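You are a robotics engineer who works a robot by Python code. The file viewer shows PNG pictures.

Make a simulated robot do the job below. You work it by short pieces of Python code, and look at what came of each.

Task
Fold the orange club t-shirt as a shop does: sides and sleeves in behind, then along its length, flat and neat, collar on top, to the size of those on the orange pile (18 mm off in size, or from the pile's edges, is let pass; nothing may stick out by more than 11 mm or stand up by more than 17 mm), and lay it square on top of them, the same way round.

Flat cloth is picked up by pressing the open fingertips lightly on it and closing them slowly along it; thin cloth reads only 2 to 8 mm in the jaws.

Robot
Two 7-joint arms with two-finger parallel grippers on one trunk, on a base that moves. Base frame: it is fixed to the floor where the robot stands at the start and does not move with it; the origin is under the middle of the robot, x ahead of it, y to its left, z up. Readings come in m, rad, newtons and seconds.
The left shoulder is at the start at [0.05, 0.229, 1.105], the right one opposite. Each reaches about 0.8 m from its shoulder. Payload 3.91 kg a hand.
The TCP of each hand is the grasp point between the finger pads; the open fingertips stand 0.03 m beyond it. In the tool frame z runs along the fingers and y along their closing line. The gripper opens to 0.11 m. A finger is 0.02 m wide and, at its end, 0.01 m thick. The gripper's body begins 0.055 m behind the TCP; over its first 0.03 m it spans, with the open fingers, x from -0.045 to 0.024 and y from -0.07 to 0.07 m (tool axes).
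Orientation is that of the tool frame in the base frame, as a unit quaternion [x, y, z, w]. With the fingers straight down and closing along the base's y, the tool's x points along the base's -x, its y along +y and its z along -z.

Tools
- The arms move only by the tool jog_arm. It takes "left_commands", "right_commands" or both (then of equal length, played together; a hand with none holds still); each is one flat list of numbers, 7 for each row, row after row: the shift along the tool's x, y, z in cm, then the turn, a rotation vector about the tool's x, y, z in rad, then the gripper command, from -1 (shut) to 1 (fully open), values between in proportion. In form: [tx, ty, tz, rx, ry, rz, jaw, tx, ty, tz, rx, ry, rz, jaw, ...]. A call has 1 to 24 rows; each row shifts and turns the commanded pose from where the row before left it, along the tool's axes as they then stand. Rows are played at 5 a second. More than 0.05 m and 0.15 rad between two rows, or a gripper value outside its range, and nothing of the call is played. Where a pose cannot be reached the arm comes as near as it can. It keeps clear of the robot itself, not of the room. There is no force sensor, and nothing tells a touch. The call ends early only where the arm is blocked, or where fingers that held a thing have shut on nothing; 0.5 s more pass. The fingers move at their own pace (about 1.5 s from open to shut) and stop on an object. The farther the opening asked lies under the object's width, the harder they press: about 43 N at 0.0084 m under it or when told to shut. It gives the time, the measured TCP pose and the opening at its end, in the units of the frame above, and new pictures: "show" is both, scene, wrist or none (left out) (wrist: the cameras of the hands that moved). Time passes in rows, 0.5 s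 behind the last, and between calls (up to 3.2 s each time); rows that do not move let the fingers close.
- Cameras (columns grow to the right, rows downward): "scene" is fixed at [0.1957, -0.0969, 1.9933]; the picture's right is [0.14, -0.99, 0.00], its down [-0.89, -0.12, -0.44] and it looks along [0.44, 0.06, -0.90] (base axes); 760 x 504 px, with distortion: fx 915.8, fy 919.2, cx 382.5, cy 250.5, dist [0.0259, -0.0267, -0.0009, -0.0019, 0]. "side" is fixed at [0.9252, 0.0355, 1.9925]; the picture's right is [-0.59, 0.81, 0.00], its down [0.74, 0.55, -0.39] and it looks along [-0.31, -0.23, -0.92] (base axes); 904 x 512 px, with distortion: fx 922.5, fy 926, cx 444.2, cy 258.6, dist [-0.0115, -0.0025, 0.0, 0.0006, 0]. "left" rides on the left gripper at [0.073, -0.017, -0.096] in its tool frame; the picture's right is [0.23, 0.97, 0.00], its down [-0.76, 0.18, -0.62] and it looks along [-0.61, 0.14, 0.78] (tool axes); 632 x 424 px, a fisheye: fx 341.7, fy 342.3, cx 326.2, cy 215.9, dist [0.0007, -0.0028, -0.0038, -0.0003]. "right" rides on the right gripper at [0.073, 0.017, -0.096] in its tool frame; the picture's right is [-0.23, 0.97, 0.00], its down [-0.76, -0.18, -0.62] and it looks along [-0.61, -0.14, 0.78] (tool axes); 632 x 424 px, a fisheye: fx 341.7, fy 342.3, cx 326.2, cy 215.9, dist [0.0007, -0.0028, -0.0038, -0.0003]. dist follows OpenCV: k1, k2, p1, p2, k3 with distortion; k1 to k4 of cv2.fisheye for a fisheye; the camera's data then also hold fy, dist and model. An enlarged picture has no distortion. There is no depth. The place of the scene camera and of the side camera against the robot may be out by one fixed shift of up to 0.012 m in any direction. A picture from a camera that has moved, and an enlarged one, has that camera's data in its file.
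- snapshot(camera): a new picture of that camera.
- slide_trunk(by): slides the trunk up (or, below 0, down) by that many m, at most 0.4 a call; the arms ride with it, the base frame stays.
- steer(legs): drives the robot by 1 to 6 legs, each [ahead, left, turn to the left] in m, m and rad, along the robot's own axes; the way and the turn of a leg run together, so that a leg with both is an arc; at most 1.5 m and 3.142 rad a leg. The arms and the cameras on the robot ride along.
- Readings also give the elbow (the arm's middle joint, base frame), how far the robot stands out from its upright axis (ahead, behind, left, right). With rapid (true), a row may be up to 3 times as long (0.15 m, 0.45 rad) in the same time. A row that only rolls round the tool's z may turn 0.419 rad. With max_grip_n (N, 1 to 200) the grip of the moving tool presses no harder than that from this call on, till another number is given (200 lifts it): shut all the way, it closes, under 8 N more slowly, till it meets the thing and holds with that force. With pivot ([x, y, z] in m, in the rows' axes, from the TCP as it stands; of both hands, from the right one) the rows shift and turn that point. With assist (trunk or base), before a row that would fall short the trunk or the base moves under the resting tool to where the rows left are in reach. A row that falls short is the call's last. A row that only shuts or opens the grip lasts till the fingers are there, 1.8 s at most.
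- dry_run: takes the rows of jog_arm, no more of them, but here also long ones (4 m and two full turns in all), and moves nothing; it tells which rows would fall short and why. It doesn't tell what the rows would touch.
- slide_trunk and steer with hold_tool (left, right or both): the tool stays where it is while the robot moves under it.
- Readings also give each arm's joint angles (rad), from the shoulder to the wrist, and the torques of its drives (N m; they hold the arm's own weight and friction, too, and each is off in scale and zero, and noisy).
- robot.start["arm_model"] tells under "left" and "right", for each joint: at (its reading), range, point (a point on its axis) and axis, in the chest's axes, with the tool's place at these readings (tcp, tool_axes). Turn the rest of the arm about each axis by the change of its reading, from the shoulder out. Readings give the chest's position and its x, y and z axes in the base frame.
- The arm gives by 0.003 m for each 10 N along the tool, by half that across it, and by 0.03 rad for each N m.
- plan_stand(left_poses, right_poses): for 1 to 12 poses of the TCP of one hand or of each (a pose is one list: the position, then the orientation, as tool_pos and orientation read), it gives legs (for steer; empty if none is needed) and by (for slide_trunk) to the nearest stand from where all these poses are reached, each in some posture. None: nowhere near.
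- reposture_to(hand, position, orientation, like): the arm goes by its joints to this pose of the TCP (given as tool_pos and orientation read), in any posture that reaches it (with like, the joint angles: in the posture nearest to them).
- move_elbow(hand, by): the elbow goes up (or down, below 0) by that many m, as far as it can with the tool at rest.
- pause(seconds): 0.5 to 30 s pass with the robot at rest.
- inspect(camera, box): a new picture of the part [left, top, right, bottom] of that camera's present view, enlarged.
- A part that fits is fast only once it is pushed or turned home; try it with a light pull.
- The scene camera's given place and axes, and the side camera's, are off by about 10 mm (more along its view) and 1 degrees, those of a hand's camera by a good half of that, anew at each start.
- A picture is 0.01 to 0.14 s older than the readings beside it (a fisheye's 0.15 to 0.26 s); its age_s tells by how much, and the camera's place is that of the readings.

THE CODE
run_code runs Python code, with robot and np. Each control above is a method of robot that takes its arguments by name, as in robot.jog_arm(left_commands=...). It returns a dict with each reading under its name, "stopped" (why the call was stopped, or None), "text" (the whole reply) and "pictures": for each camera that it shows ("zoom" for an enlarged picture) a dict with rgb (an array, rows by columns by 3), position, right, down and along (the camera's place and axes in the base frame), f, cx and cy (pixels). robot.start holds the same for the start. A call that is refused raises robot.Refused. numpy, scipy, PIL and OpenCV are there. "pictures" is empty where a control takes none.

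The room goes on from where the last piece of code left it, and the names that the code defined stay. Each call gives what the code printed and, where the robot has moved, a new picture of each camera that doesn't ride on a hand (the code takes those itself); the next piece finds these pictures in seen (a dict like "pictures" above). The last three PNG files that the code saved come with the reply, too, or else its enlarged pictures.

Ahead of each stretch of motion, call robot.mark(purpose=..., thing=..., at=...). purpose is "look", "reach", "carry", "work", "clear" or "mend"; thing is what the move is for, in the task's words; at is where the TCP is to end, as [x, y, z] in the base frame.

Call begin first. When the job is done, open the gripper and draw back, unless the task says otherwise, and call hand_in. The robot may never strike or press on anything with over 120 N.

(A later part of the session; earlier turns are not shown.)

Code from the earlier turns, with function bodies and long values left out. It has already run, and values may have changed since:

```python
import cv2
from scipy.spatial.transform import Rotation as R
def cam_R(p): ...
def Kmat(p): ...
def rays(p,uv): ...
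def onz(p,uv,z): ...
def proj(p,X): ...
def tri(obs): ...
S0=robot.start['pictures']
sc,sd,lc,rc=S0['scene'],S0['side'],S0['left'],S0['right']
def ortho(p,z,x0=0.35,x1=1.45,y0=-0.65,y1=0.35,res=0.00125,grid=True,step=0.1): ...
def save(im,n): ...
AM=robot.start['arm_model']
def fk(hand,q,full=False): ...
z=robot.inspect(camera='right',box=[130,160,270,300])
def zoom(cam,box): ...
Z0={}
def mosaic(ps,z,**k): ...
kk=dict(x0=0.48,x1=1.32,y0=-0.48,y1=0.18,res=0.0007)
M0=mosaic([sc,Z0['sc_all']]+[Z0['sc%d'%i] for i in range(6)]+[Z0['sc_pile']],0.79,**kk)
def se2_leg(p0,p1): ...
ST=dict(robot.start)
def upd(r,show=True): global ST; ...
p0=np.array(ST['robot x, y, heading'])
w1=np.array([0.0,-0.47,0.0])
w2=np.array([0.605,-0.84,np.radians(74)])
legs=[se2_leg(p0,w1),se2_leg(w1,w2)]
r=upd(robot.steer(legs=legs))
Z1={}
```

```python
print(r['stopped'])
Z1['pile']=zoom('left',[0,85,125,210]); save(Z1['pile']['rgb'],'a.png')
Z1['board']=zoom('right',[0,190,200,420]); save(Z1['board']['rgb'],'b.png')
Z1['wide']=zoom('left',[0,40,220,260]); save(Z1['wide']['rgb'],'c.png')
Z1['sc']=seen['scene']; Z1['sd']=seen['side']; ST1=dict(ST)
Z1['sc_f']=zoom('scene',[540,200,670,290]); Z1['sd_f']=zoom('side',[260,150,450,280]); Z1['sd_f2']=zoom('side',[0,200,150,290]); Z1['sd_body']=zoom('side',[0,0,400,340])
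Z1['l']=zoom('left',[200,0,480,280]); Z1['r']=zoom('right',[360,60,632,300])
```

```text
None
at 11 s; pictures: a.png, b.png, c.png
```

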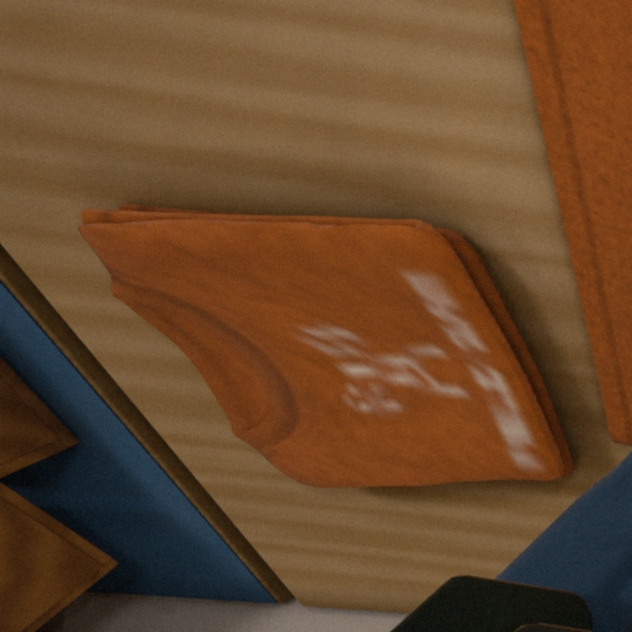

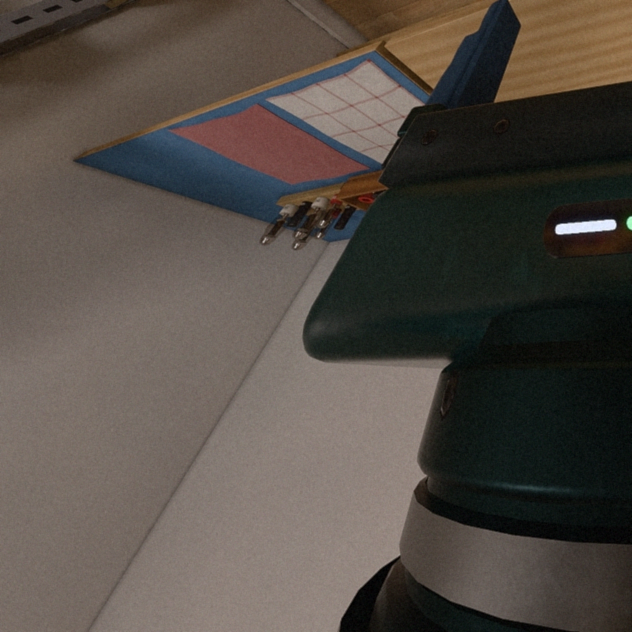

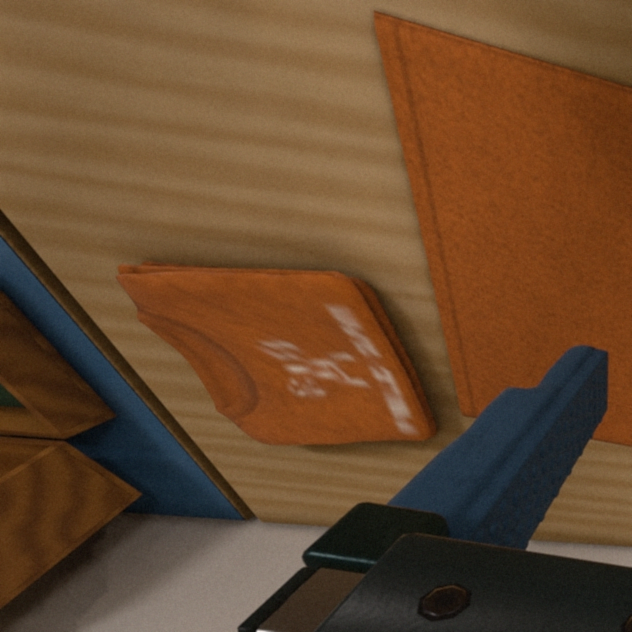

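```python
def tipcorners(st,hand,gap=None):
    P=np.array(st[hand+'_tool_pos']); Rm=R.from_quat(st[hand+'_orientation']).as_matrix(); g=(st[hand+'_finger_gap'] if gap is None else gap)/2
    L=[(sx*0.01,sy*g,0.03) for sy in (-1,1) for sx in (-1,1)]
    return np.array([P+Rm@np.array(l) for l in L])
def mark_pts(p,X,col=(0,255,0)):
    im=p['rgb'].copy()
    for i,uv in enumerate(proj(p,X)):
        if np.all(np.abs(uv)<5000):
            cv2.circle(im,(int(round(uv[0])),int(round(uv[1]))),3,col,1); cv2.putText(im,str(i),(int(uv[0])+4,int(uv[1])-4),0,0.4,col,1)
    return im
def bright(im,g=0.7): return (255*(im/255.)**g).astype(np.uint8)
save(bright(mark_pts(Z1['sc_f'],tipcorners(ST1,'left'))),'a.png')
save(bright(mark_pts(Z1['sd_f'],tipcorners(ST1,'left'))),'b.png')
save(bright(mark_pts(Z1['sd_body'],tipcorners(ST1,'right'))),'c.png')
```

```text
at 11 s; pictures: a.png, b.png, c.png
```

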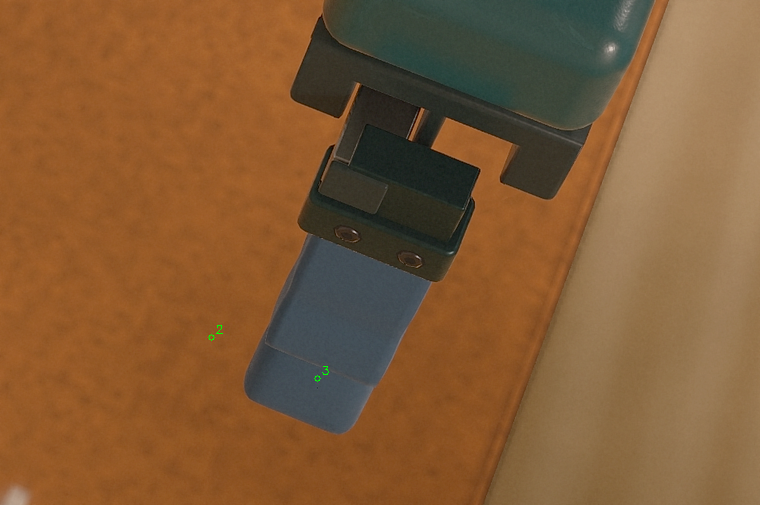

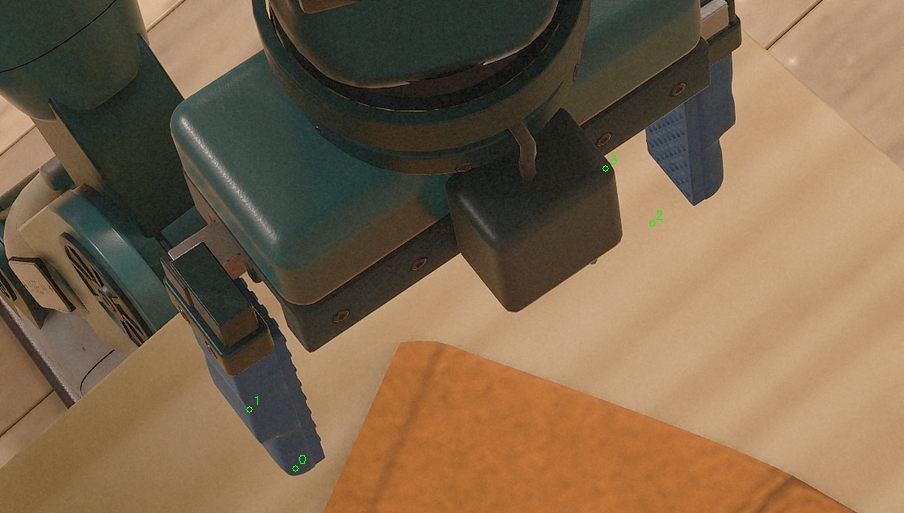

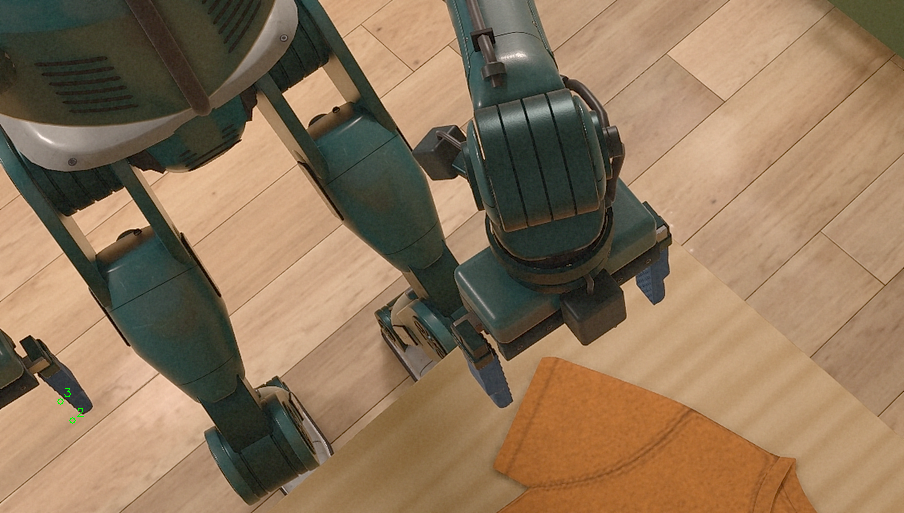

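```python
from scipy.optimize import least_squares
def to_robot(p,st):
    q=dict(p); x,y,h=st['robot x, y, heading']; Rz=R.from_euler('z',-h).as_matrix()
    q['position']=Rz@(p['position']-np.array([x,y,0]))
    for k in ('right','down','along'): q[k]=Rz@p[k]
    return q
a0=to_robot(sd,robot.start); a1=to_robot(Z1['sd_body'],ST1)
for n,u0,u1 in [('boltA',(740.4,31.7),(73,161)),('boltB',(885.1,111.4),(285,38)),('bar',(800.1,82),(203,110)),('knee',(592,232),(240,498)),('pelvis',(795,112),(190,165))]:
    print(n,tri([(a0,u0),(a1,u1)]))
# views: (name, picture, camera key, pose key)
VIEWS=[('sc',Z0['sc_all'],'scene',None),('sd',Z0['sd_all'],'side',None),('l0',Z0['l'],'left','l0'),('l1',Z1['l'],'left','l1'),('l1w',Z1['wide'],'left','l1'),('r0',Z0['r'],'right','r0'),('r1',Z1['r'],'right','r1')]
kk=dict(x0=0.35,x1=1.2,y0=-0.55,y1=0.3,res=0.001)
def px2w(pt,kk): pt=np.asarray(pt,float).reshape(-1,2); return np.c_[kk['x1']-pt[:,1]*kk['res'],kk['y1']-pt[:,0]*kk['res']]
def w2px(X,kk): X=np.atleast_2d(X); return np.c_[(kk['y1']-X[:,1])/kk['res'],(kk['x1']-X[:,0])/kk['res']]
k0=dict(x0=0.48,x1=1.32,y0=-0.48,y1=0.18,res=0.0007)
FEAT=dict(hemL=(370,355),hemR=(865,503),pitL=(252,748),pitR=(750,901),slvLb=(205,713),slvLt=(83,825),colL=(337,1083),colR=(494,1130),slvRt=(847,1055),slvRb=(804,893),ant=(473,917),F=(605,815),Y=(420,760),D=(515,790),shR=(644,1109),shL=(224,980))
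FW={k:px2w(v,k0)[0] for k,v in FEAT.items()}
def feat(im):
    im=im.astype(np.float32)+4; s=im.sum(2); f=(im[...,0]-im[...,1])/s*3
    return cv2.GaussianBlur(f,(0,0),1.0)
ref=feat(ortho(Z0['sc_all'],0.79,grid=False,**kk))
OBS=[]
for name,p,ck,pk in VIEWS:
    o=ortho(p,0.79,grid=False,**kk); f=feat(o); out=[]
    for k,X in FW.items():
        c,r_=np.round(w2px(X,kk)[0]).astype(int); h=22; s=28
        T=ref[r_-h:r_+h+1,c-h:c+h+1]; W=f[r_-h-s:r_+h+s+1,c-h-s:c+h+s+1]
        m=cv2.matchTemplate(W,T,cv2.TM_CCOEFF_NORMED); _,mx,_,(j,i)=cv2.minMaxLoc(m)
        if mx>0.88 and 0<i<2*s and 0<j<2*s:
            dj=0.5*(m[i,j-1]-m[i,j+1])/(m[i,j-1]-2*m[i,j]+m[i,j+1]); di=0.5*(m[i-1,j]-m[i+1,j])/(m[i-1,j]-2*m[i,j]+m[i+1,j])
            Xw=px2w([c+j+dj-s,r_+i+di-s],kk)[0]; uv=proj(p,[*Xw,0.79])[0]
            if not(15<uv[0]<p['rgb'].shape[1]-15 and 15<uv[1]<p['rgb'].shape[0]-15): continue
            OBS.append((name,k,uv)); out.append('%s(%.0f,%.0f|%.2f)'%(k,-(i+di-s),-(j+dj-s),mx))
    print(name,' '.join(out))
im=np.hstack([cv2.resize(bright(mark_pts(S0['left'],tipcorners(robot.start,'left')))[80:260,150:500],None,fx=2.5,fy=2.5)]); 
im2=cv2.resize(bright(mark_pts(S0['right'],tipcorners(robot.start,'right')))[80:260,150:500],None,fx=2.5,fy=2.5)
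save(np.vstack([im,im2]),'a.png')
Z1['lf']=zoom('left',[150,80,510,260]); Z1['rf']=zoom('right',[160,80,520,260])
save(bright(cv2.resize(mark_pts(Z1['lf'],tipcorners(ST1,'left')),None,fx=2,fy=2,interpolation=cv2.INTER_CUBIC)),'b.png'); save(bright(cv2.resize(mark_pts(Z1['rf'],tipcorners(ST1,'right')),None,fx=2,fy=2,interpolation=cv2.INTER_CUBIC)),'c.png')
```

```text
boltA (array([ 0.0055, -0.1019,  0.867 ]), [0.008629987996483625, 0.00862998799648364])
boltB (array([0.014 , 0.1285, 0.8789]), [0.009038854134108603, 0.009038854134108357])
bar (array([0.1445, 0.0133, 1.0099]), [0.007411314642122807, 0.00741131464212297])
knee (array([ 0.0098, -0.2075,  0.0378]), [0.001949747110722167, 0.0019497471107221094])
pelvis (array([-0.5991,  0.0197, -0.0297]), [0.010112572240981893, 0.010112572240981839])
sc hemL(-0,-0|1.00) hemR(-0,0|1.00) pitL(0,-0|1.00) pitR(0,-0|1.00) slvLb(-0,-0|1.00) slvLt(0,-0|1.00) colL(-0,-0|1.00) colR(0,-0|1.00) slvRt(0,0|1.00) slvRb(-0,0|1.00) ant(-0,-0|1.00) F(-0,0|1.00) Y(0,0|1.00) D(-0,-0|1.00) shR(-0,0|1.00) shL(-0,0|1.00)
sd hemR(1,19|0.98) pitR(-2,16|0.99) colL(-8,19|0.99) colR(-8,17|1.00) slvRt(-4,14|1.00) slvRb(-3,15|1.00) ant(-6,18|0.99) F(-4,18|1.00) Y(-5,20|1.00) D(-4,19|0.99) shR(-6,15|1.00) shL(-8,21|1.00)
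l0 hemL(17,10|0.98) hemR(18,4|0.99) pitL(6,11|0.99) pitR(8,8|0.99) slvLb(7,11|1.00) slvLt(5,11|0.99) colL(5,10|1.00) colR(6,9|1.00) slvRt(9,5|1.00) slvRb(9,4|0.99) ant(6,9|0.99) F(8,7|0.98) D(8,8|0.98) shR(7,7|1.00) shL(4,10|0.99)
l1 pitL(2,12|0.99) slvLb(3,14|0.99) slvLt(3,13|1.00) colL(3,9|1.00) colR(4,9|0.99) ant(3,11|0.99) F(4,11|1.00) Y(3,12|0.99) D(4,12|0.99) shR(5,10|1.00) shL(3,11|0.99)
l1w 
r0 colR(-13,2|0.99) slvRt(-10,14|1.00) shR(-11,7|1.00)
r1 hemR(3,-5|0.97) pitR(20,-16|0.98) slvRt(27,-12|0.99) slvRb(19,-13|0.98)
at 11 s; pictures: a.png, b.png, c.png
```

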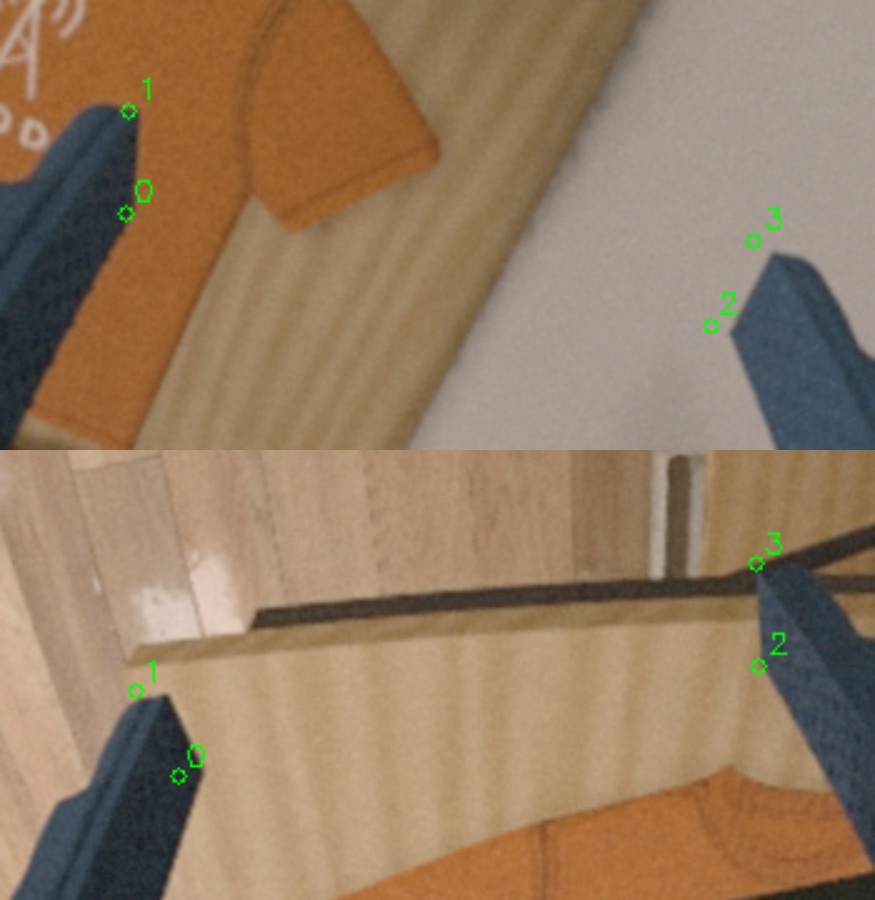

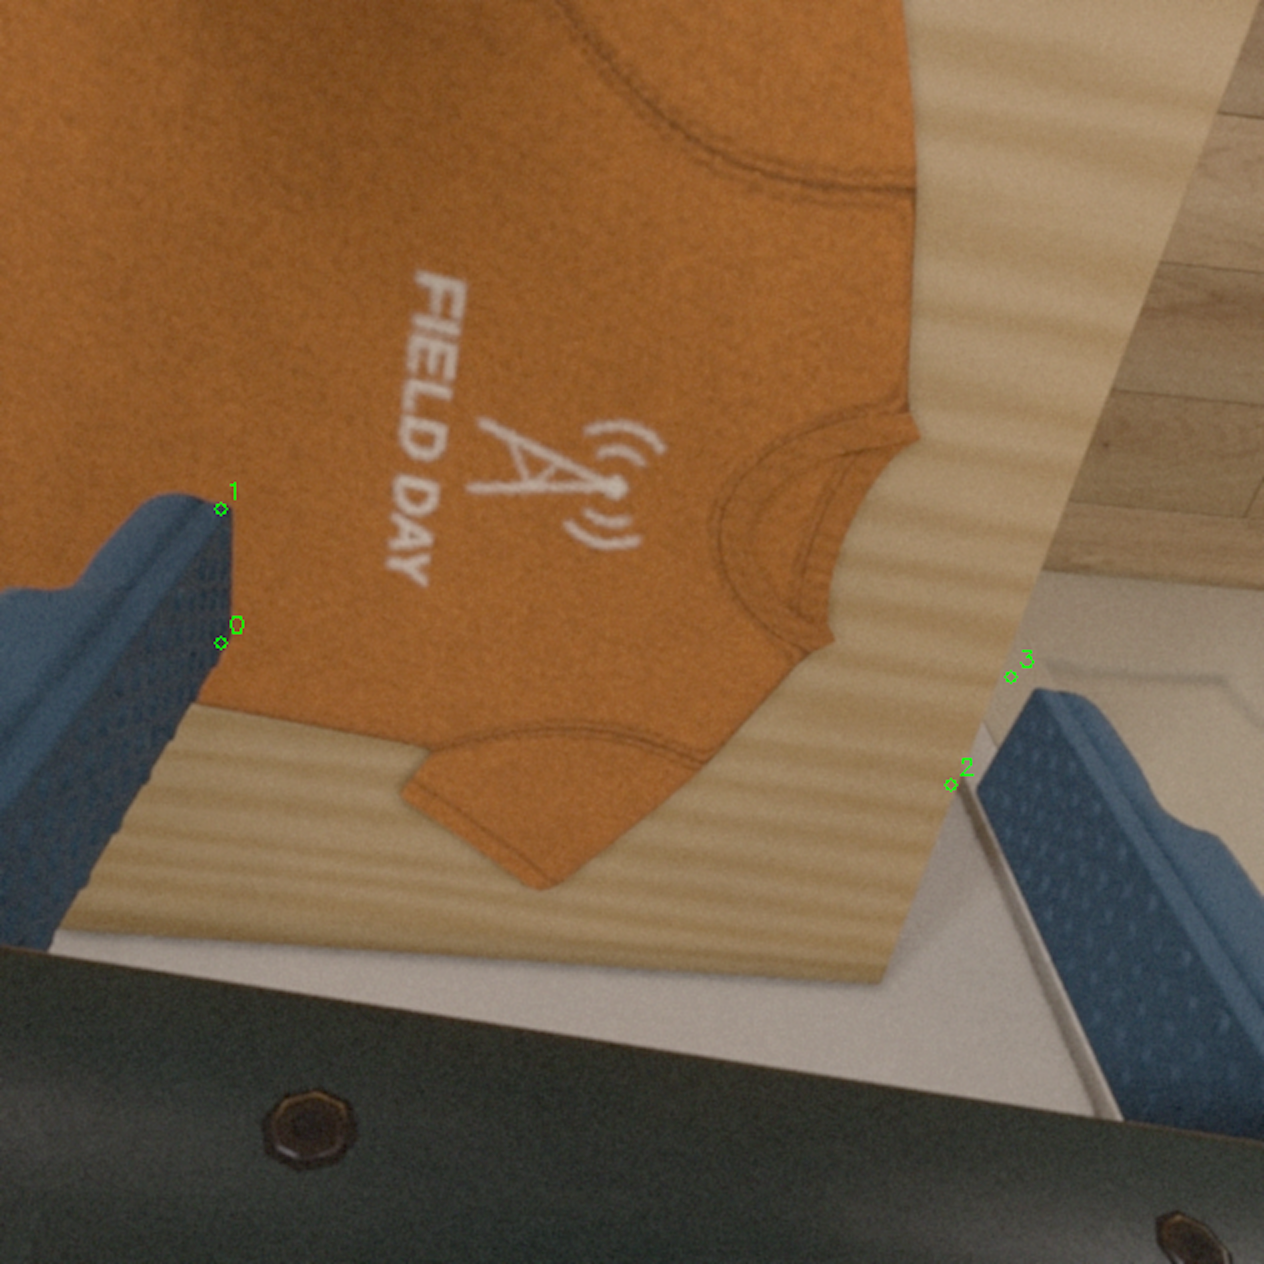

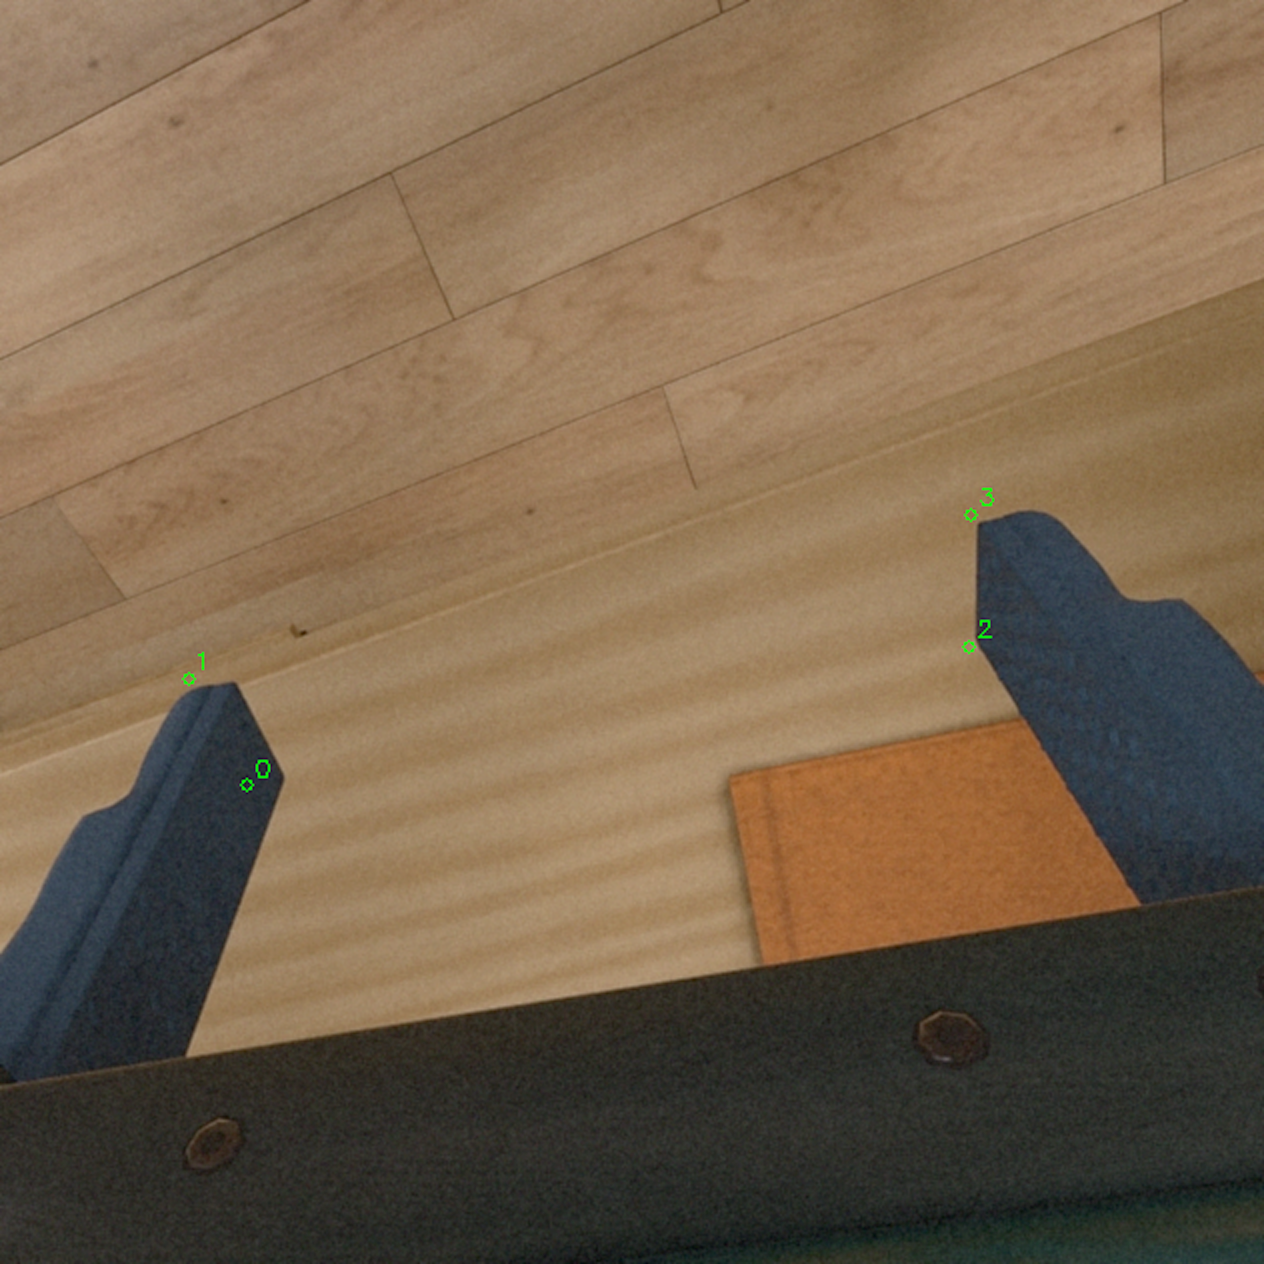

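```python
CAM_T={'left':np.array([0.073,-0.017,-0.096]),'right':np.array([0.073,0.017,-0.096])}
def corr(p,ck,d,dp=None):
    # d: rotation (camera axes) and shift (camera axes); dp: world shift of this pose
    q=dict(p); Rc=cam_R(p); U,_,Vt=np.linalg.svd(Rc); Rc=U@Vt
    Rn=Rc@R.from_rotvec(d[:3]).as_matrix(); q['position']=np.array(p['position'])+Rc@d[3:6]+(0 if dp is None else dp)
    q['right'],q['down'],q['along']=Rn[:,0],Rn[:,1],Rn[:,2]; return q
VD={n:(p,ck,pk) for n,p,ck,pk in VIEWS}
# fingertip observations: (picture, camera, state, hand, pose key, tool point, pixel, sigma mm)
g=0.055
FO=[(Z0['sd_f1'],'side',robot.start,'right','r0',(-0.009,-g,0.03),(199,229),0.7),(Z0['sd_f1'],'side',robot.start,'right','r0',(0.009,-g,0.03),(243,177),0.7),(Z0['sd_f1'],'side',robot.start,'right','r0',(-0.009,g,0.03),(581,458),0.7),
(Z0['sd_f2'],'side',robot.start,'left','l0',(-0.009,-g,0.03),(127,165),0.7),(Z0['sd_f2'],'side',robot.start,'left','l0',(-0.009,g,0.03),(549,444),0.7),
(Z1['sd_f'],'side',ST1,'left','l1',(-0.009,-g,0.03),(325,457),0.7),(Z1['sd_f'],'side',ST1,'left','l1',(-0.009,g,0.03),(694,205),0.7),(Z1['sd_f'],'side',ST1,'left','l1',(0.009,g,0.03),(647,149),0.7),
(Z1['sc_f'],'scene',ST1,'left','l1',(0,g+0.01,0.03),(293,418),0.7),
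(Z1['lf'],'left',ST1,'left',None,(0,-g,0.03),(231.5/2,571/2),0.3),(Z1['lf'],'left',ST1,'left',None,(0,g,0.03),(1008/2,740/2),0.3),
(Z1['rf'],'right',ST1,'right',None,(0,-g,0.03),(259.5/2,732/2),0.3),(Z1['rf'],'right',ST1,'right',None,(0,g,0.03),(977.5/2,585/2),0.3)]
CK=['scene','side','left','right']
def run_ba(extra=None,verbose=True):
    PK=sorted({v[2] for v in VD.values() if v[2]}|{f[4] for f in FO if f[4]}); FK=list(FW)
    def unpack(x):
        C={c:x[6*i:6*i+6] for i,c in enumerate(CK)}; o=24
        Pp={k:x[o+6*i:o+6*i+6] for i,k in enumerate(PK)}; o+=6*len(PK)
        F={k:x[o+3*i:o+3*i+3] for i,k in enumerate(FK)}; return C,Pp,F,x[-1]
    def camof(p,ck,pk,C,Pp):
        q=corr(p,ck,C[ck],None if pk is None else Pp[pk][:3])
        if pk is not None:
            Rw=R.from_rotvec(Pp[pk][3:]).as_matrix()
            for k in ('right','down','along'): q[k]=Rw@q[k]
        return q
    def res(x):
        C,Pp,F,zt=unpack(x); r=[]
        cams={n:camof(*v,C,Pp) for n,v in VD.items()}
        for n,k,uv in OBS:
            q=cams[n]; X=np.array([F[k][0],F[k][1],zt+F[k][2]]); dist=np.linalg.norm(X-q['position'])
            r+=list((proj(q,X)[0]-uv)/q['f']*dist/0.0008)
        for p,ck,st,h,pk,tp,uv,sg in FO:
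            q=corr(p,ck,C[ck]); X=np.array(st[h+'_tool_pos'])+R.from_quat(st[h+'_orientation']).apply(tp)+(Pp[pk][:3] if pk else 0)
            r+=list((proj(q,X)[0]-uv)/q['f']*np.linalg.norm(X-q['position'])/(sg*1e-3))
        for c in CK:
            r+=list(C[c][:3]/(0.012 if c in('scene','side') else 0.007))+list(C[c][3:]/(0.01 if c in('scene','side') else 0.004))
        for k in PK: r+=list(Pp[k][:3]/0.0025)+list(Pp[k][3:]/0.004)
        for k in FK: r.append(F[k][2]/0.0015)
        if extra: r+=extra(C,Pp,F,zt)
        return np.array(r)
    x0=np.r_[np.zeros(24+6*len(PK)),np.concatenate([[*FW[k],0] for k in FK]),0.79]
    s=least_squares(res,x0,loss='soft_l1',f_scale=2,x_scale=0.01)
    C,Pp,F,zt=unpack(s.x); cov=np.linalg.inv(s.jac.T@s.jac)
    if verbose:
        print('cost',s.cost,len(s.fun),'cloth z',zt,'+-',np.sqrt(cov[-1,-1]))
        for c in CK: print(c,C[c])
        for k in PK: print(k,Pp[k])
    return C,Pp,F,zt
CAL,PP,FF,ZC=run_ba()
for k in FF: print(k,FF[k])
```

```text
cost 36.13354082110092 212 cloth z 0.7817243516092812 +- 0.0026752947151680675
scene [-0.0021 -0.0049 -0.0133 -0.0035 -0.0012  0.0041]
side [-0.0072 -0.008  -0.0017 -0.0034 -0.0032  0.0217]
left [ 0.0114  0.0103 -0.0033 -0.0044  0.0008  0.0042]
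right [-0.0065  0.0057  0.0058 -0.005  -0.     -0.0074]
l0 [-0.0011 -0.0026 -0.0029  0.0042  0.0039 -0.0023]
l1 [-0.0001  0.0004 -0.0007 -0.0021  0.0017 -0.0008]
r0 [ 0.0025  0.0003  0.0012  0.0018 -0.0007  0.0012]
r1 [-0.0009  0.002   0.0037  0.0041  0.0008 -0.0002]
hemL [ 1.074  -0.0652  0.0008]
hemR [ 0.976  -0.414  -0.0008]
pitL [ 0.7963  0.0145 -0.0004]
pitR [ 0.6947 -0.337  -0.0011]
slvLb [0.821  0.048  0.0001]
slvLt [ 0.7424  0.1321 -0.0008]
colL [ 0.5629 -0.0487 -0.0007]
colR [ 0.5314 -0.1597 -0.0005]
slvRt [ 0.5885 -0.4073  0.0003]
slvRb [ 0.7007 -0.3761  0.0005]
ant [ 0.6799 -0.1426  0.0006]
F [ 0.7537 -0.2349  0.0006]
Y [ 0.7899 -0.1039  0.0007]
D [ 0.7699 -0.1704  0.0007]
shR [ 0.5481 -0.265   0.0004]
shL [ 0.634   0.0312 -0.0004]
at 11 s; pictures: none, as the robot has not moved
```

```python
def C_(p,ck): return corr(p,ck,CAL[ck])
pa=C_(Z0['sc_pile'],'scene'); pb=C_(Z1['pile'],'left')
kp=dict(x0=1.10,x1=1.25,y0=-0.24,y1=-0.06,res=0.001)
for z in np.arange(0.79,0.85,0.005):
    A=feat(ortho(pa,z,grid=False,**kp)); B=feat(ortho(pb,z,grid=False,**kp))
    m=cv2.matchTemplate(B,A[20:-20,20:-20],cv2.TM_CCOEFF_NORMED); _,mx,_,(j,i)=cv2.minMaxLoc(m); print(round(z,3),round(mx,3),i-20,j-20)
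kp=dict(x0=1.03,x1=1.5,y0=-0.36,y1=0.04,res=0.0007,step=0.05)
save(np.hstack([ortho(pa,0.815,**kp),ortho(pb,0.815,**kp)]),'a.png')
Z1['pile2']=zoom('left',[0,90,60,200]); save(bright(Z1['pile2']['rgb']),'b.png')
Z1['tray']=zoom('left',[0,130,110,330]); save(bright(Z1['tray']['rgb']),'c.png')
```

```text
0.79 0.974 -10 -14
0.795 0.977 -9 -11
0.8 0.978 -8 -9
0.805 0.98 -7 -7
0.81 0.981 -7 -4
0.815 0.986 -5 -2
0.82 0.99 -4 0
0.825 0.988 -3 3
0.83 0.991 -1 5
0.835 0.988 0 7
0.84 0.897 2 9
0.845 0.745 3 11
at 11 s; pictures: a.png, b.png, c.png
```

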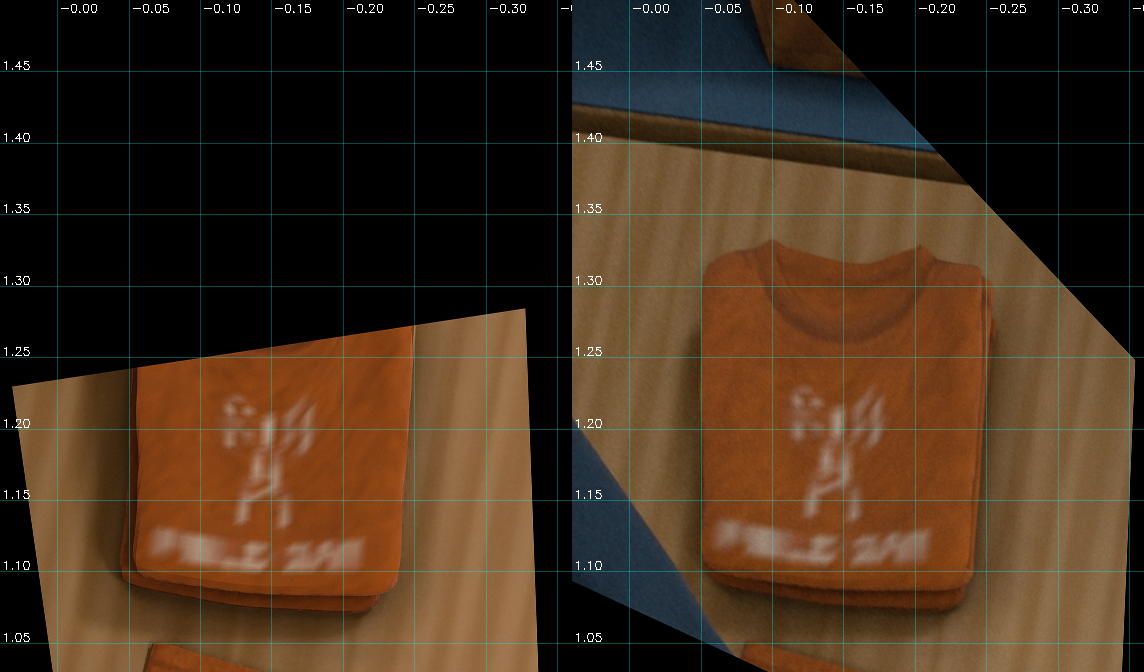

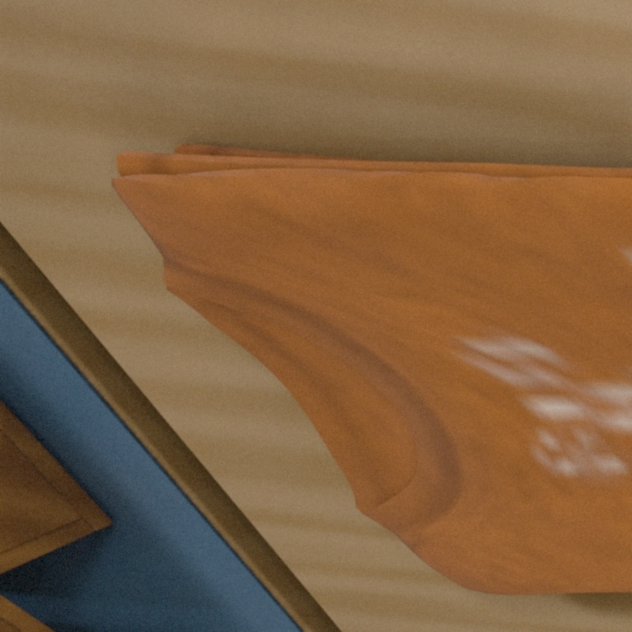

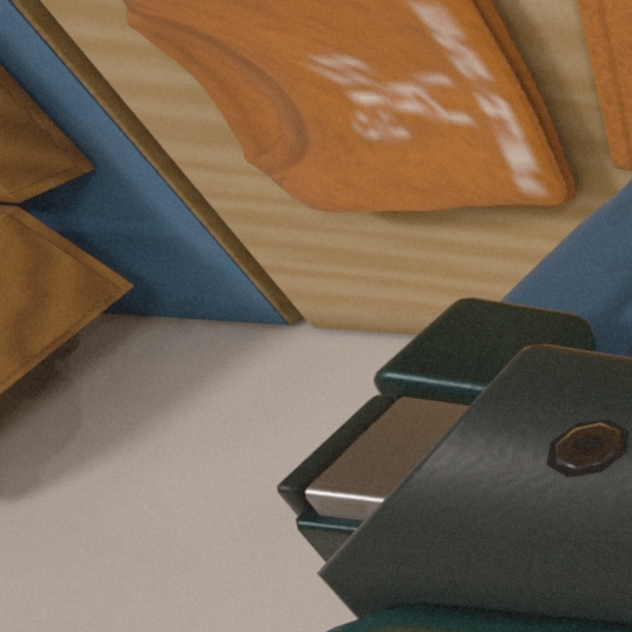

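```python
Z1['tray2']=zoom('left',[0,60,60,400]); save(bright(Z1['tray2']['rgb']),'a.png')
Z1['tray3']=zoom('right',[0,300,130,424]); save(bright(Z1['tray3']['rgb']),'b.png')
Z1['board2']=zoom('right',[0,200,150,350]); save(bright(Z1['board2']['rgb']),'c.png')
```

```text
at 11 s; pictures: a.png, b.png, c.png
```

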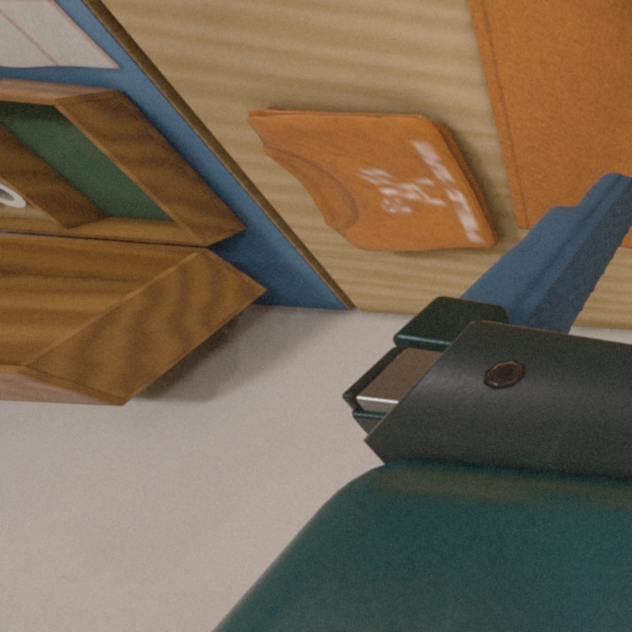

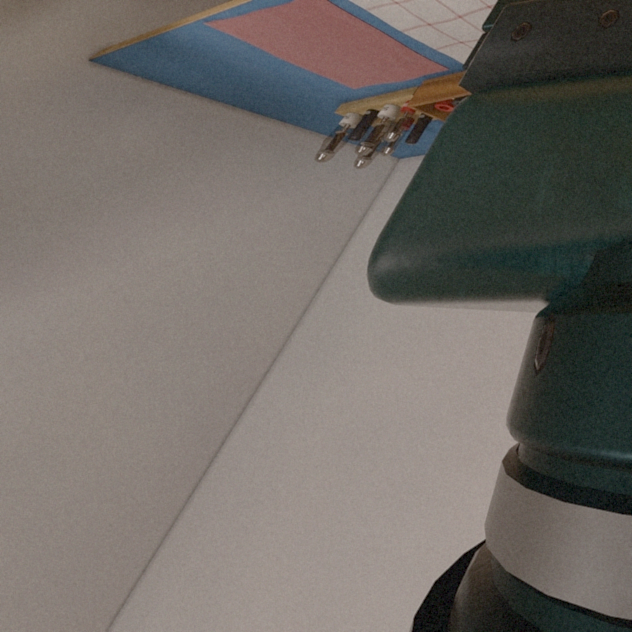

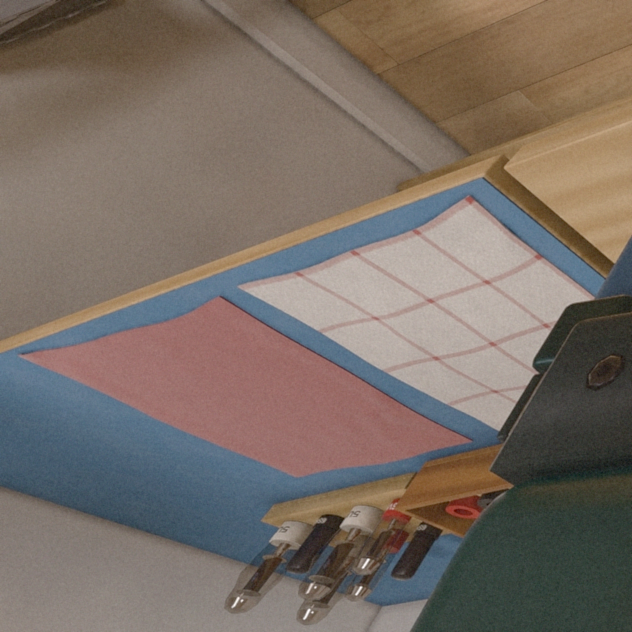

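```python
ZT=0.778
sc1=C_(Z1['sc'],'scene'); sd1=C_(Z1['sd'],'side'); sd0=C_(sd,'side')
print('sd',onz(sd0,[(393,130),(0,470),(776,464),(520,237)],ZT)); print('sc',onz(sc1,[(171,412),(341,0),(698,503),(759,67),(440,502)],ZT))
c0=onz(sd0,[(393,130)],ZT)[0]; TH=np.radians(-8.2)
U=np.array([np.cos(TH),np.sin(TH),0]); V=np.array([-np.sin(TH),np.cos(TH),0]); EZ=np.array([0,0,1.]); O=np.array([c0[0],c0[1],0])
def T2W(u,v,z): return O+u*U+v*V+z*EZ
def W2T(X): X=np.atleast_2d(X); d=X-O if X.shape[1]==3 else np.c_[X,np.zeros(len(X))]-O; return np.c_[d@U,d@V,d[:,2]]
print(W2T(onz(sd0,[(393,130),(0,470),(776,464),(520,237)],ZT))); print(W2T(onz(sc1,[(171,412),(341,0),(698,503),(759,67),(440,502)],ZT)))
t2=C_(Z1['tray2'],'left'); b2=C_(Z1['board2'],'right')
print('board foot',W2T(onz(t2,[(355,308),(100,0)],ZT)),W2T(onz(b2,[(503,165),(625,262)],ZT)))
def onu(p,uv,u):
    d=rays(p,uv); o=np.array(p['position']); t=(u-(o-O)@U)/(d@U); return o+d*t[:,None]
UB=W2T(onz(t2,[(355,308),(100,0)],ZT))[:,0].mean()+0.005
bk=W2T(onu(t2,[(120,90),(245,229),(0,80)],UB)); print('case back',bk)
print('case front',W2T(onz(t2,[(57,101),(205,247)],bk[:2,2].mean())))
print('lid',W2T(onz(t2,[(205,248),(265,288),(125,403),(20,368)],bk[:2,2].mean())))
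print('rack',W2T(onu(b2,[(272,506),(420,465),(410,480)],UB)))
for k in FF: print(k,W2T(FF[k][:2])[0,:2])
print('robot',W2T(np.array(ST['robot x, y, heading'][:2])))
```

```text
sd [[ 0.4088 -0.4554  0.778 ]
 [ 1.1048 -0.5588  0.778 ]
 [ 0.5051  0.2398  0.778 ]
 [ 0.4393 -0.205   0.778 ]]
sc [[ 0.5057  0.2411  0.778 ]
 [ 1.2458  0.1344  0.778 ]
 [ 0.4904 -0.4653  0.778 ]
 [ 1.2099 -0.5642  0.778 ]
 [ 0.4413 -0.1339  0.778 ]]
[[ 0.      0.      0.778 ]
 [ 0.7036 -0.0031  0.778 ]
 [-0.0039  0.7019  0.778 ]
 [-0.0056  0.2522  0.778 ]]
[[-0.0035  0.7032  0.778 ]
 [ 0.7443  0.7032  0.778 ]
 [ 0.0821  0.0019  0.778 ]
 [ 0.8083  0.0066  0.778 ]
 [-0.0138  0.3229  0.778 ]]
board foot [[0.9763 0.6977 0.778 ]
 [0.9768 0.2343 0.778 ]] [[0.9663 0.0022 0.778 ]
 [0.9586 0.1215 0.778 ]]
case back [[0.9816 0.3174 0.8177]
 [0.9816 0.5018 0.8192]
 [0.9816 0.2964 0.885 ]]
case front [[1.0659 0.3374 0.8185]
 [1.0687 0.5426 0.8185]]
lid [[1.0703 0.5446 0.8185]
 [1.0392 0.6212 0.8185]
 [1.606  1.0139 0.8185]
 [1.6943 0.8985 0.8185]]
rack [[0.9816 0.0352 0.9947]
 [0.9816 0.0861 0.954 ]
 [0.9816 0.0862 0.9625]]
hemL [0.6027 0.4811]
hemR [0.5554 0.1219]
pitL [0.3165 0.5204]
pitR [0.2661 0.158 ]
slvLb [0.3362 0.5571]
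slvLt [0.2463 0.6291]
colL [0.0945 0.4246]
colR [0.0791 0.3102]
slvRt [0.1709 0.0732]
slvRb [0.2775 0.1202]
ant [0.2237 0.3483]
F [0.3098 0.2674]
Y [0.327  0.4023]
D [0.3167 0.3336]
shR [0.1106 0.2084]
shL [0.1535 0.5138]
robot [[ 0.2451 -0.3542  0.    ]]
at 11 s; pictures: none, as the robot has not moved
```

```python
def ik(hand,pos,Rm,q0,qn=None,it=120,w=0.02):
    rg=np.array(AM[hand]['range']); q=np.array(q0,float); qn=q.copy() if qn is None else np.array(qn)
    for k in range(it):
        p,Ro,pts,ax=fk(hand,q,True)
        e=np.r_[pos-p,0.2*R.from_matrix(Rm@Ro.T).as_rotvec()]
        J=np.vstack([np.cross(ax,p-pts).T,0.2*ax.T])
        Ji=J.T@np.linalg.inv(J@J.T+2e-5*np.eye(6))
        mid=rg.mean(1); half=(rg[:,1]-rg[:,0])/2; x=(q-mid)/half
        dq=Ji@e+(np.eye(7)-Ji@J)@(w*(qn-q)-0.05*x**9)*(k<it-20)
        dq*=min(1,0.25/np.abs(dq).max()) if np.abs(dq).max()>0 else 1
        q=np.clip(q+dq,rg[:,0]+0.02,rg[:,1]-0.02)
        if k>25 and np.abs(dq).max()<1e-4 and np.linalg.norm(e)<1e-4: break
    p,Ro,pts,ax=fk(hand,q,True)
    return q,np.linalg.norm(pos-p),np.linalg.norm(R.from_matrix(Rm@Ro.T).as_rotvec()),pts
def toolR(zax,xax):
    z=np.array(zax,float); z/=np.linalg.norm(z); x=np.array(xax,float); x-=z*(x@z); x/=np.linalg.norm(x); return np.stack([x,np.cross(z,x),z],1)
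def chestT(stand,h):
    return np.array([stand[0],stand[1],h]),R.from_euler('z',stand[2]).as_matrix()
def ikw(hand,P,Rm,stand,h,q0,qn=None):
    c,Rz=chestT(stand,h); q,e,er,pts=ik(hand,Rz.T@(P-c),Rz.T@Rm,q0,qn); return q,e,er,pts
def standT(u,v,hd): p=T2W(u,v,0); return np.array([p[0],p[1],np.radians(hd)+TH+np.pi/2])
colC=(FF['colL']+FF['colR'])/2; hemC=(FF['hemL']+FF['hemR'])/2; colC[2]=hemC[2]=0
A=(hemC-colC); LEN=np.linalg.norm(A); A/=LEN; B=np.cross(EZ,A); print(LEN,np.degrees(np.arctan2(A[1],A[0])))
def S2W(a,b,z): return colC+a*A+b*B+z*EZ
for k in FF: print(k,round((FF[k]-colC)@A,4),round((FF[k]-colC)@B,4),end=' | ')
print()
def tilted(b,ang,x): return toolR(-EZ*np.cos(np.radians(ang))+b*np.sin(np.radians(ang)),x)
def tcp(tip,Rm): return tip-0.03*Rm[:,2]
QN=np.array([0.6,0.7,-0.3,1.2,0,0,0.])
st=standT(0.285,-0.165,-7.6); print(st)
for h in (1.105,1.17):
  for hand,sg,a,ue in (('left',-1,0.045,0.0),('right',1,0.48,0.435)):
    keys=[(S2W(a,0.099,ZT+0.08),tilted(B,0,sg*A)),(S2W(a,0.099,ZT),tilted(B,0,sg*A)),(T2W(ue,0.51,ZT+0.385),tilted(V,30,sg*U)),(T2W(ue,0.32,ZT+0.19),tilted(V,30,sg*U)),(T2W(ue,0.13,ZT+0.01),tilted(V,30,sg*U))]
    keys.append((T2W(0.05,0.48,ZT) if hand=='left' else T2W(0.435,0.39,ZT),tilted(V,0,sg*U)))
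    q=np.array([0.8,0.8,0,1.0,0,0,0.])
    for tip,Rm in keys:
        q,e,er,pts=ikw(hand,tcp(tip,Rm),Rm,st,h,q); print(h,hand,np.round(q,2),round(e,4),round(er,3),'elbow',np.round(pts[3],2),'wrist',np.round(pts[5],2))
```

```text
0.4966790104081412 -15.823363990416203
hemL 0.4963 0.1811 | hemR 0.4971 -0.1811 | pitL 0.2073 0.1821 | pitR 0.2055 -0.1838 | slvLb 0.222 0.2211 | slvLt 0.1234 0.2805 | colL 0.0001 0.0577 | colR -0.0001 -0.0577 | slvRt 0.1224 -0.2804 | slvRb 0.2219 -0.2197 | ant 0.1382 -0.0007 | F 0.2343 -0.0695 | Y 0.2335 0.0665 | D 0.2323 -0.003 | shR 0.0447 -0.1545 | shL 0.0467 0.154 | 
[ 0.6674 -0.6594  1.295 ]
1.105 left [ 1.18  0.37 -0.81  1.03  0.92 -1.85 -1.15] 0.0 0.0 elbow [ 0.33  0.33 -0.1 ] wrist [ 0.6   0.22 -0.03]
1.105 left [ 1.1   0.37 -0.91  0.95  0.94 -1.66 -1.17] 0.0 0.0 elbow [ 0.32  0.32 -0.12] wrist [ 0.6   0.22 -0.11]
1.105 left [ 1.74  0.66 -0.9   1.04  1.03 -1.81 -1.24] 0.0 0.0 elbow [0.3  0.41 0.05] wrist [0.52 0.36 0.25]
1.105 left [ 1.28  1.4  -1.05  2.22  1.25 -1.46 -0.64] 0.0 0.0 elbow [ 0.12  0.53 -0.01] wrist [0.33 0.33 0.05]
1.105 left [ 0.84  1.8  -1.75  2.49  0.17 -0.99 -0.03] 0.0958 0.217 elbow [0.01 0.54 0.03] wrist [ 0.17  0.36 -0.15]
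1.105 left [ 1.25  0.54 -1.24  0.82  1.27 -1.5  -1.19] 0.0 0.0 elbow [ 0.31  0.37 -0.08] wrist [ 0.61  0.32 -0.11]
1.105 right [ 1.18  0.35 -0.82  1.03  0.92 -1.85 -1.13] 0.0 0.0 elbow [ 0.33 -0.32 -0.1 ] wrist [ 0.6  -0.21 -0.03]
1.105 right [ 1.1   0.35 -0.92  0.95  0.94 -1.66 -1.15] 0.0 0.0 elbow [ 0.32 -0.32 -0.12] wrist [ 0.6  -0.21 -0.11]
1.105 right [ 1.88 -0.1  -0.92  0.41  0.94 -1.6  -1.26] 0.0 0.0 elbow [ 0.34 -0.18  0.11] wrist [ 0.58 -0.07  0.25]
1.105 right [ 1.38  0.55 -1.17  1.98  1.03 -1.71 -0.44] 0.0 0.0 elbow [ 0.32 -0.37 -0.05] wrist [ 0.39 -0.1   0.05]
1.105 right [ 0.94  0.73 -1.62  2.49  0.38 -1.69  0.  ] 0.0095 0.028 elbow [ 0.25 -0.42 -0.15] wrist [ 0.21 -0.12 -0.13]
1.105 right [ 1.21  0.19 -1.24  1.01  1.13 -1.59 -0.94] 0.0 0.0 elbow [ 0.34 -0.27 -0.1 ] wrist [ 0.57 -0.08 -0.11]
1.17 left [ 1.06  0.32 -0.75  0.97  0.8  -1.75 -1.2 ] 0.0 0.0 elbow [ 0.32  0.31 -0.13] wrist [ 0.6   0.22 -0.09]
1.17 left [ 1.    0.28 -0.81  0.81  0.79 -1.55 -1.26] 0.0 0.0 elbow [ 0.31  0.3  -0.15] wrist [ 0.6   0.22 -0.17]
1.17 left [ 1.5   0.7  -0.74  1.22  0.94 -1.79 -1.2 ] 0.0 0.0 elbow [ 0.3   0.42 -0.  ] wrist [0.52 0.36 0.18]
1.17 left [ 0.9   1.4  -0.9   2.24  1.07 -1.33 -0.61] 0.0 0.0 elbow [ 0.11  0.53 -0.03] wrist [ 0.33  0.33 -0.01]
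1.17 left [ 0.34  1.56 -1.44  2.49 -0.07 -1.01  0.15] 0.0071 0.016 elbow [ 0.06  0.54 -0.02] wrist [ 0.15  0.31 -0.19]
1.17 left [ 1.09  0.42 -0.96  0.65  1.   -1.45 -1.31] 0.0 0.0 elbow [ 0.31  0.34 -0.12] wrist [ 0.61  0.32 -0.17]
1.17 right [ 1.06  0.31 -0.75  0.97  0.8  -1.75 -1.19] 0.0 0.0 elbow [ 0.32 -0.31 -0.13] wrist [ 0.6  -0.21 -0.09]
1.17 right [ 1.    0.27 -0.81  0.81  0.79 -1.55 -1.24] 0.0 0.0 elbow [ 0.31 -0.3  -0.15] wrist [ 0.6  -0.21 -0.17]
1.17 right [ 1.65  0.   -0.83  0.76  0.79 -1.64 -1.15] 0.0 0.0 elbow [ 0.36 -0.21  0.04] wrist [ 0.58 -0.07  0.18]
1.17 right [ 1.1   0.51 -1.07  1.99  0.79 -1.72 -0.52] 0.0 0.0 elbow [ 0.3  -0.37 -0.12] wrist [ 0.39 -0.1  -0.01]
1.17 right [ 0.58  0.74 -1.47  2.37  0.13 -1.57 -0.18] 0.0 0.0 elbow [ 0.18 -0.42 -0.2 ] wrist [ 0.2  -0.12 -0.19]
1.17 right [ 1.04  0.11 -1.07  0.88  0.9  -1.53 -1.05] 0.0 0.0 elbow [ 0.32 -0.24 -0.15] wrist [ 0.57 -0.08 -0.17]
at 11 s; pictures: none, as the robot has not moved
```

```python
st=standT(0.285,-0.158,-7.6)
BF=0.099; aL,aR=0.045,0.480
RL=tilted(B,0,-A); RR=tilted(B,0,A)
robot.mark(purpose='reach',thing='orange club t-shirt',at=list(S2W(aL,BF,ZT+0.03)))
r=upd(robot.steer(legs=[se2_leg(np.array(ST['robot x, y, heading']),st)]),False); print(r['stopped'],r['robot x, y, heading'],st, r['text'][-120:])
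r=upd(robot.slide_trunk(by=0.055),False); print(r['chest position'])
Z2={c:robot.snapshot(camera=c)['pictures'][c] for c in ('left','right')}; ST2=dict(ST)
Z2['l']=zoom('left',[130,0,480,200]); Z2['pile']=zoom('left',[0,0,170,170]); Z2['r']=zoom('right',[230,60,632,300])
save(Z2['left']['rgb'],'a.png'); save(Z2['right']['rgb'],'b.png'); save(Z2['pile']['rgb'],'c.png')
def quat(Rm): return [float(x) for x in R.from_matrix(Rm).as_quat()]
def stand_now(): return np.array(ST['robot x, y, heading']),ST['chest position'][2]
for hand,a,Rm in (('left',aL,RL),('right',aR,RR)):
    P=tcp(S2W(a,BF,ZT+0.09),Rm); q,e,er,pts=ikw(hand,P,Rm,*stand_now(),np.array([0.9,0.7,-0.6,1.0,0.5,-1.5,-1.2])); print(hand,P,q,e,pts[3])
```

```text
None [0.6659, -0.6551, 1.299] [ 0.6684 -0.6525  1.295 ] sition: [0.6658, -0.6553, 1.1044]
chest axes: [[0.2714, 0.9625, -0.0004], [-0.9625, 0.2714, 0.0], [0.0002, 0.0004, 1.0]]
[0.6661, -0.6549, 1.1595]
left [ 0.6174 -0.0212  0.898 ] [ 1.0837  0.3366 -0.7575  1.0207  0.8309 -1.7986 -1.1743] 1.3164451053258508e-09 [ 0.3194  0.3184 -0.1262]
right [ 1.036  -0.1398  0.898 ] [ 1.0794  0.3454 -0.7593  1.0354  0.8368 -1.8017 -1.1606] 1.1302666288997743e-09 [ 0.3181 -0.321  -0.1271]
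at 14 s; pictures: scene, side, a.png, b.png, c.png
```

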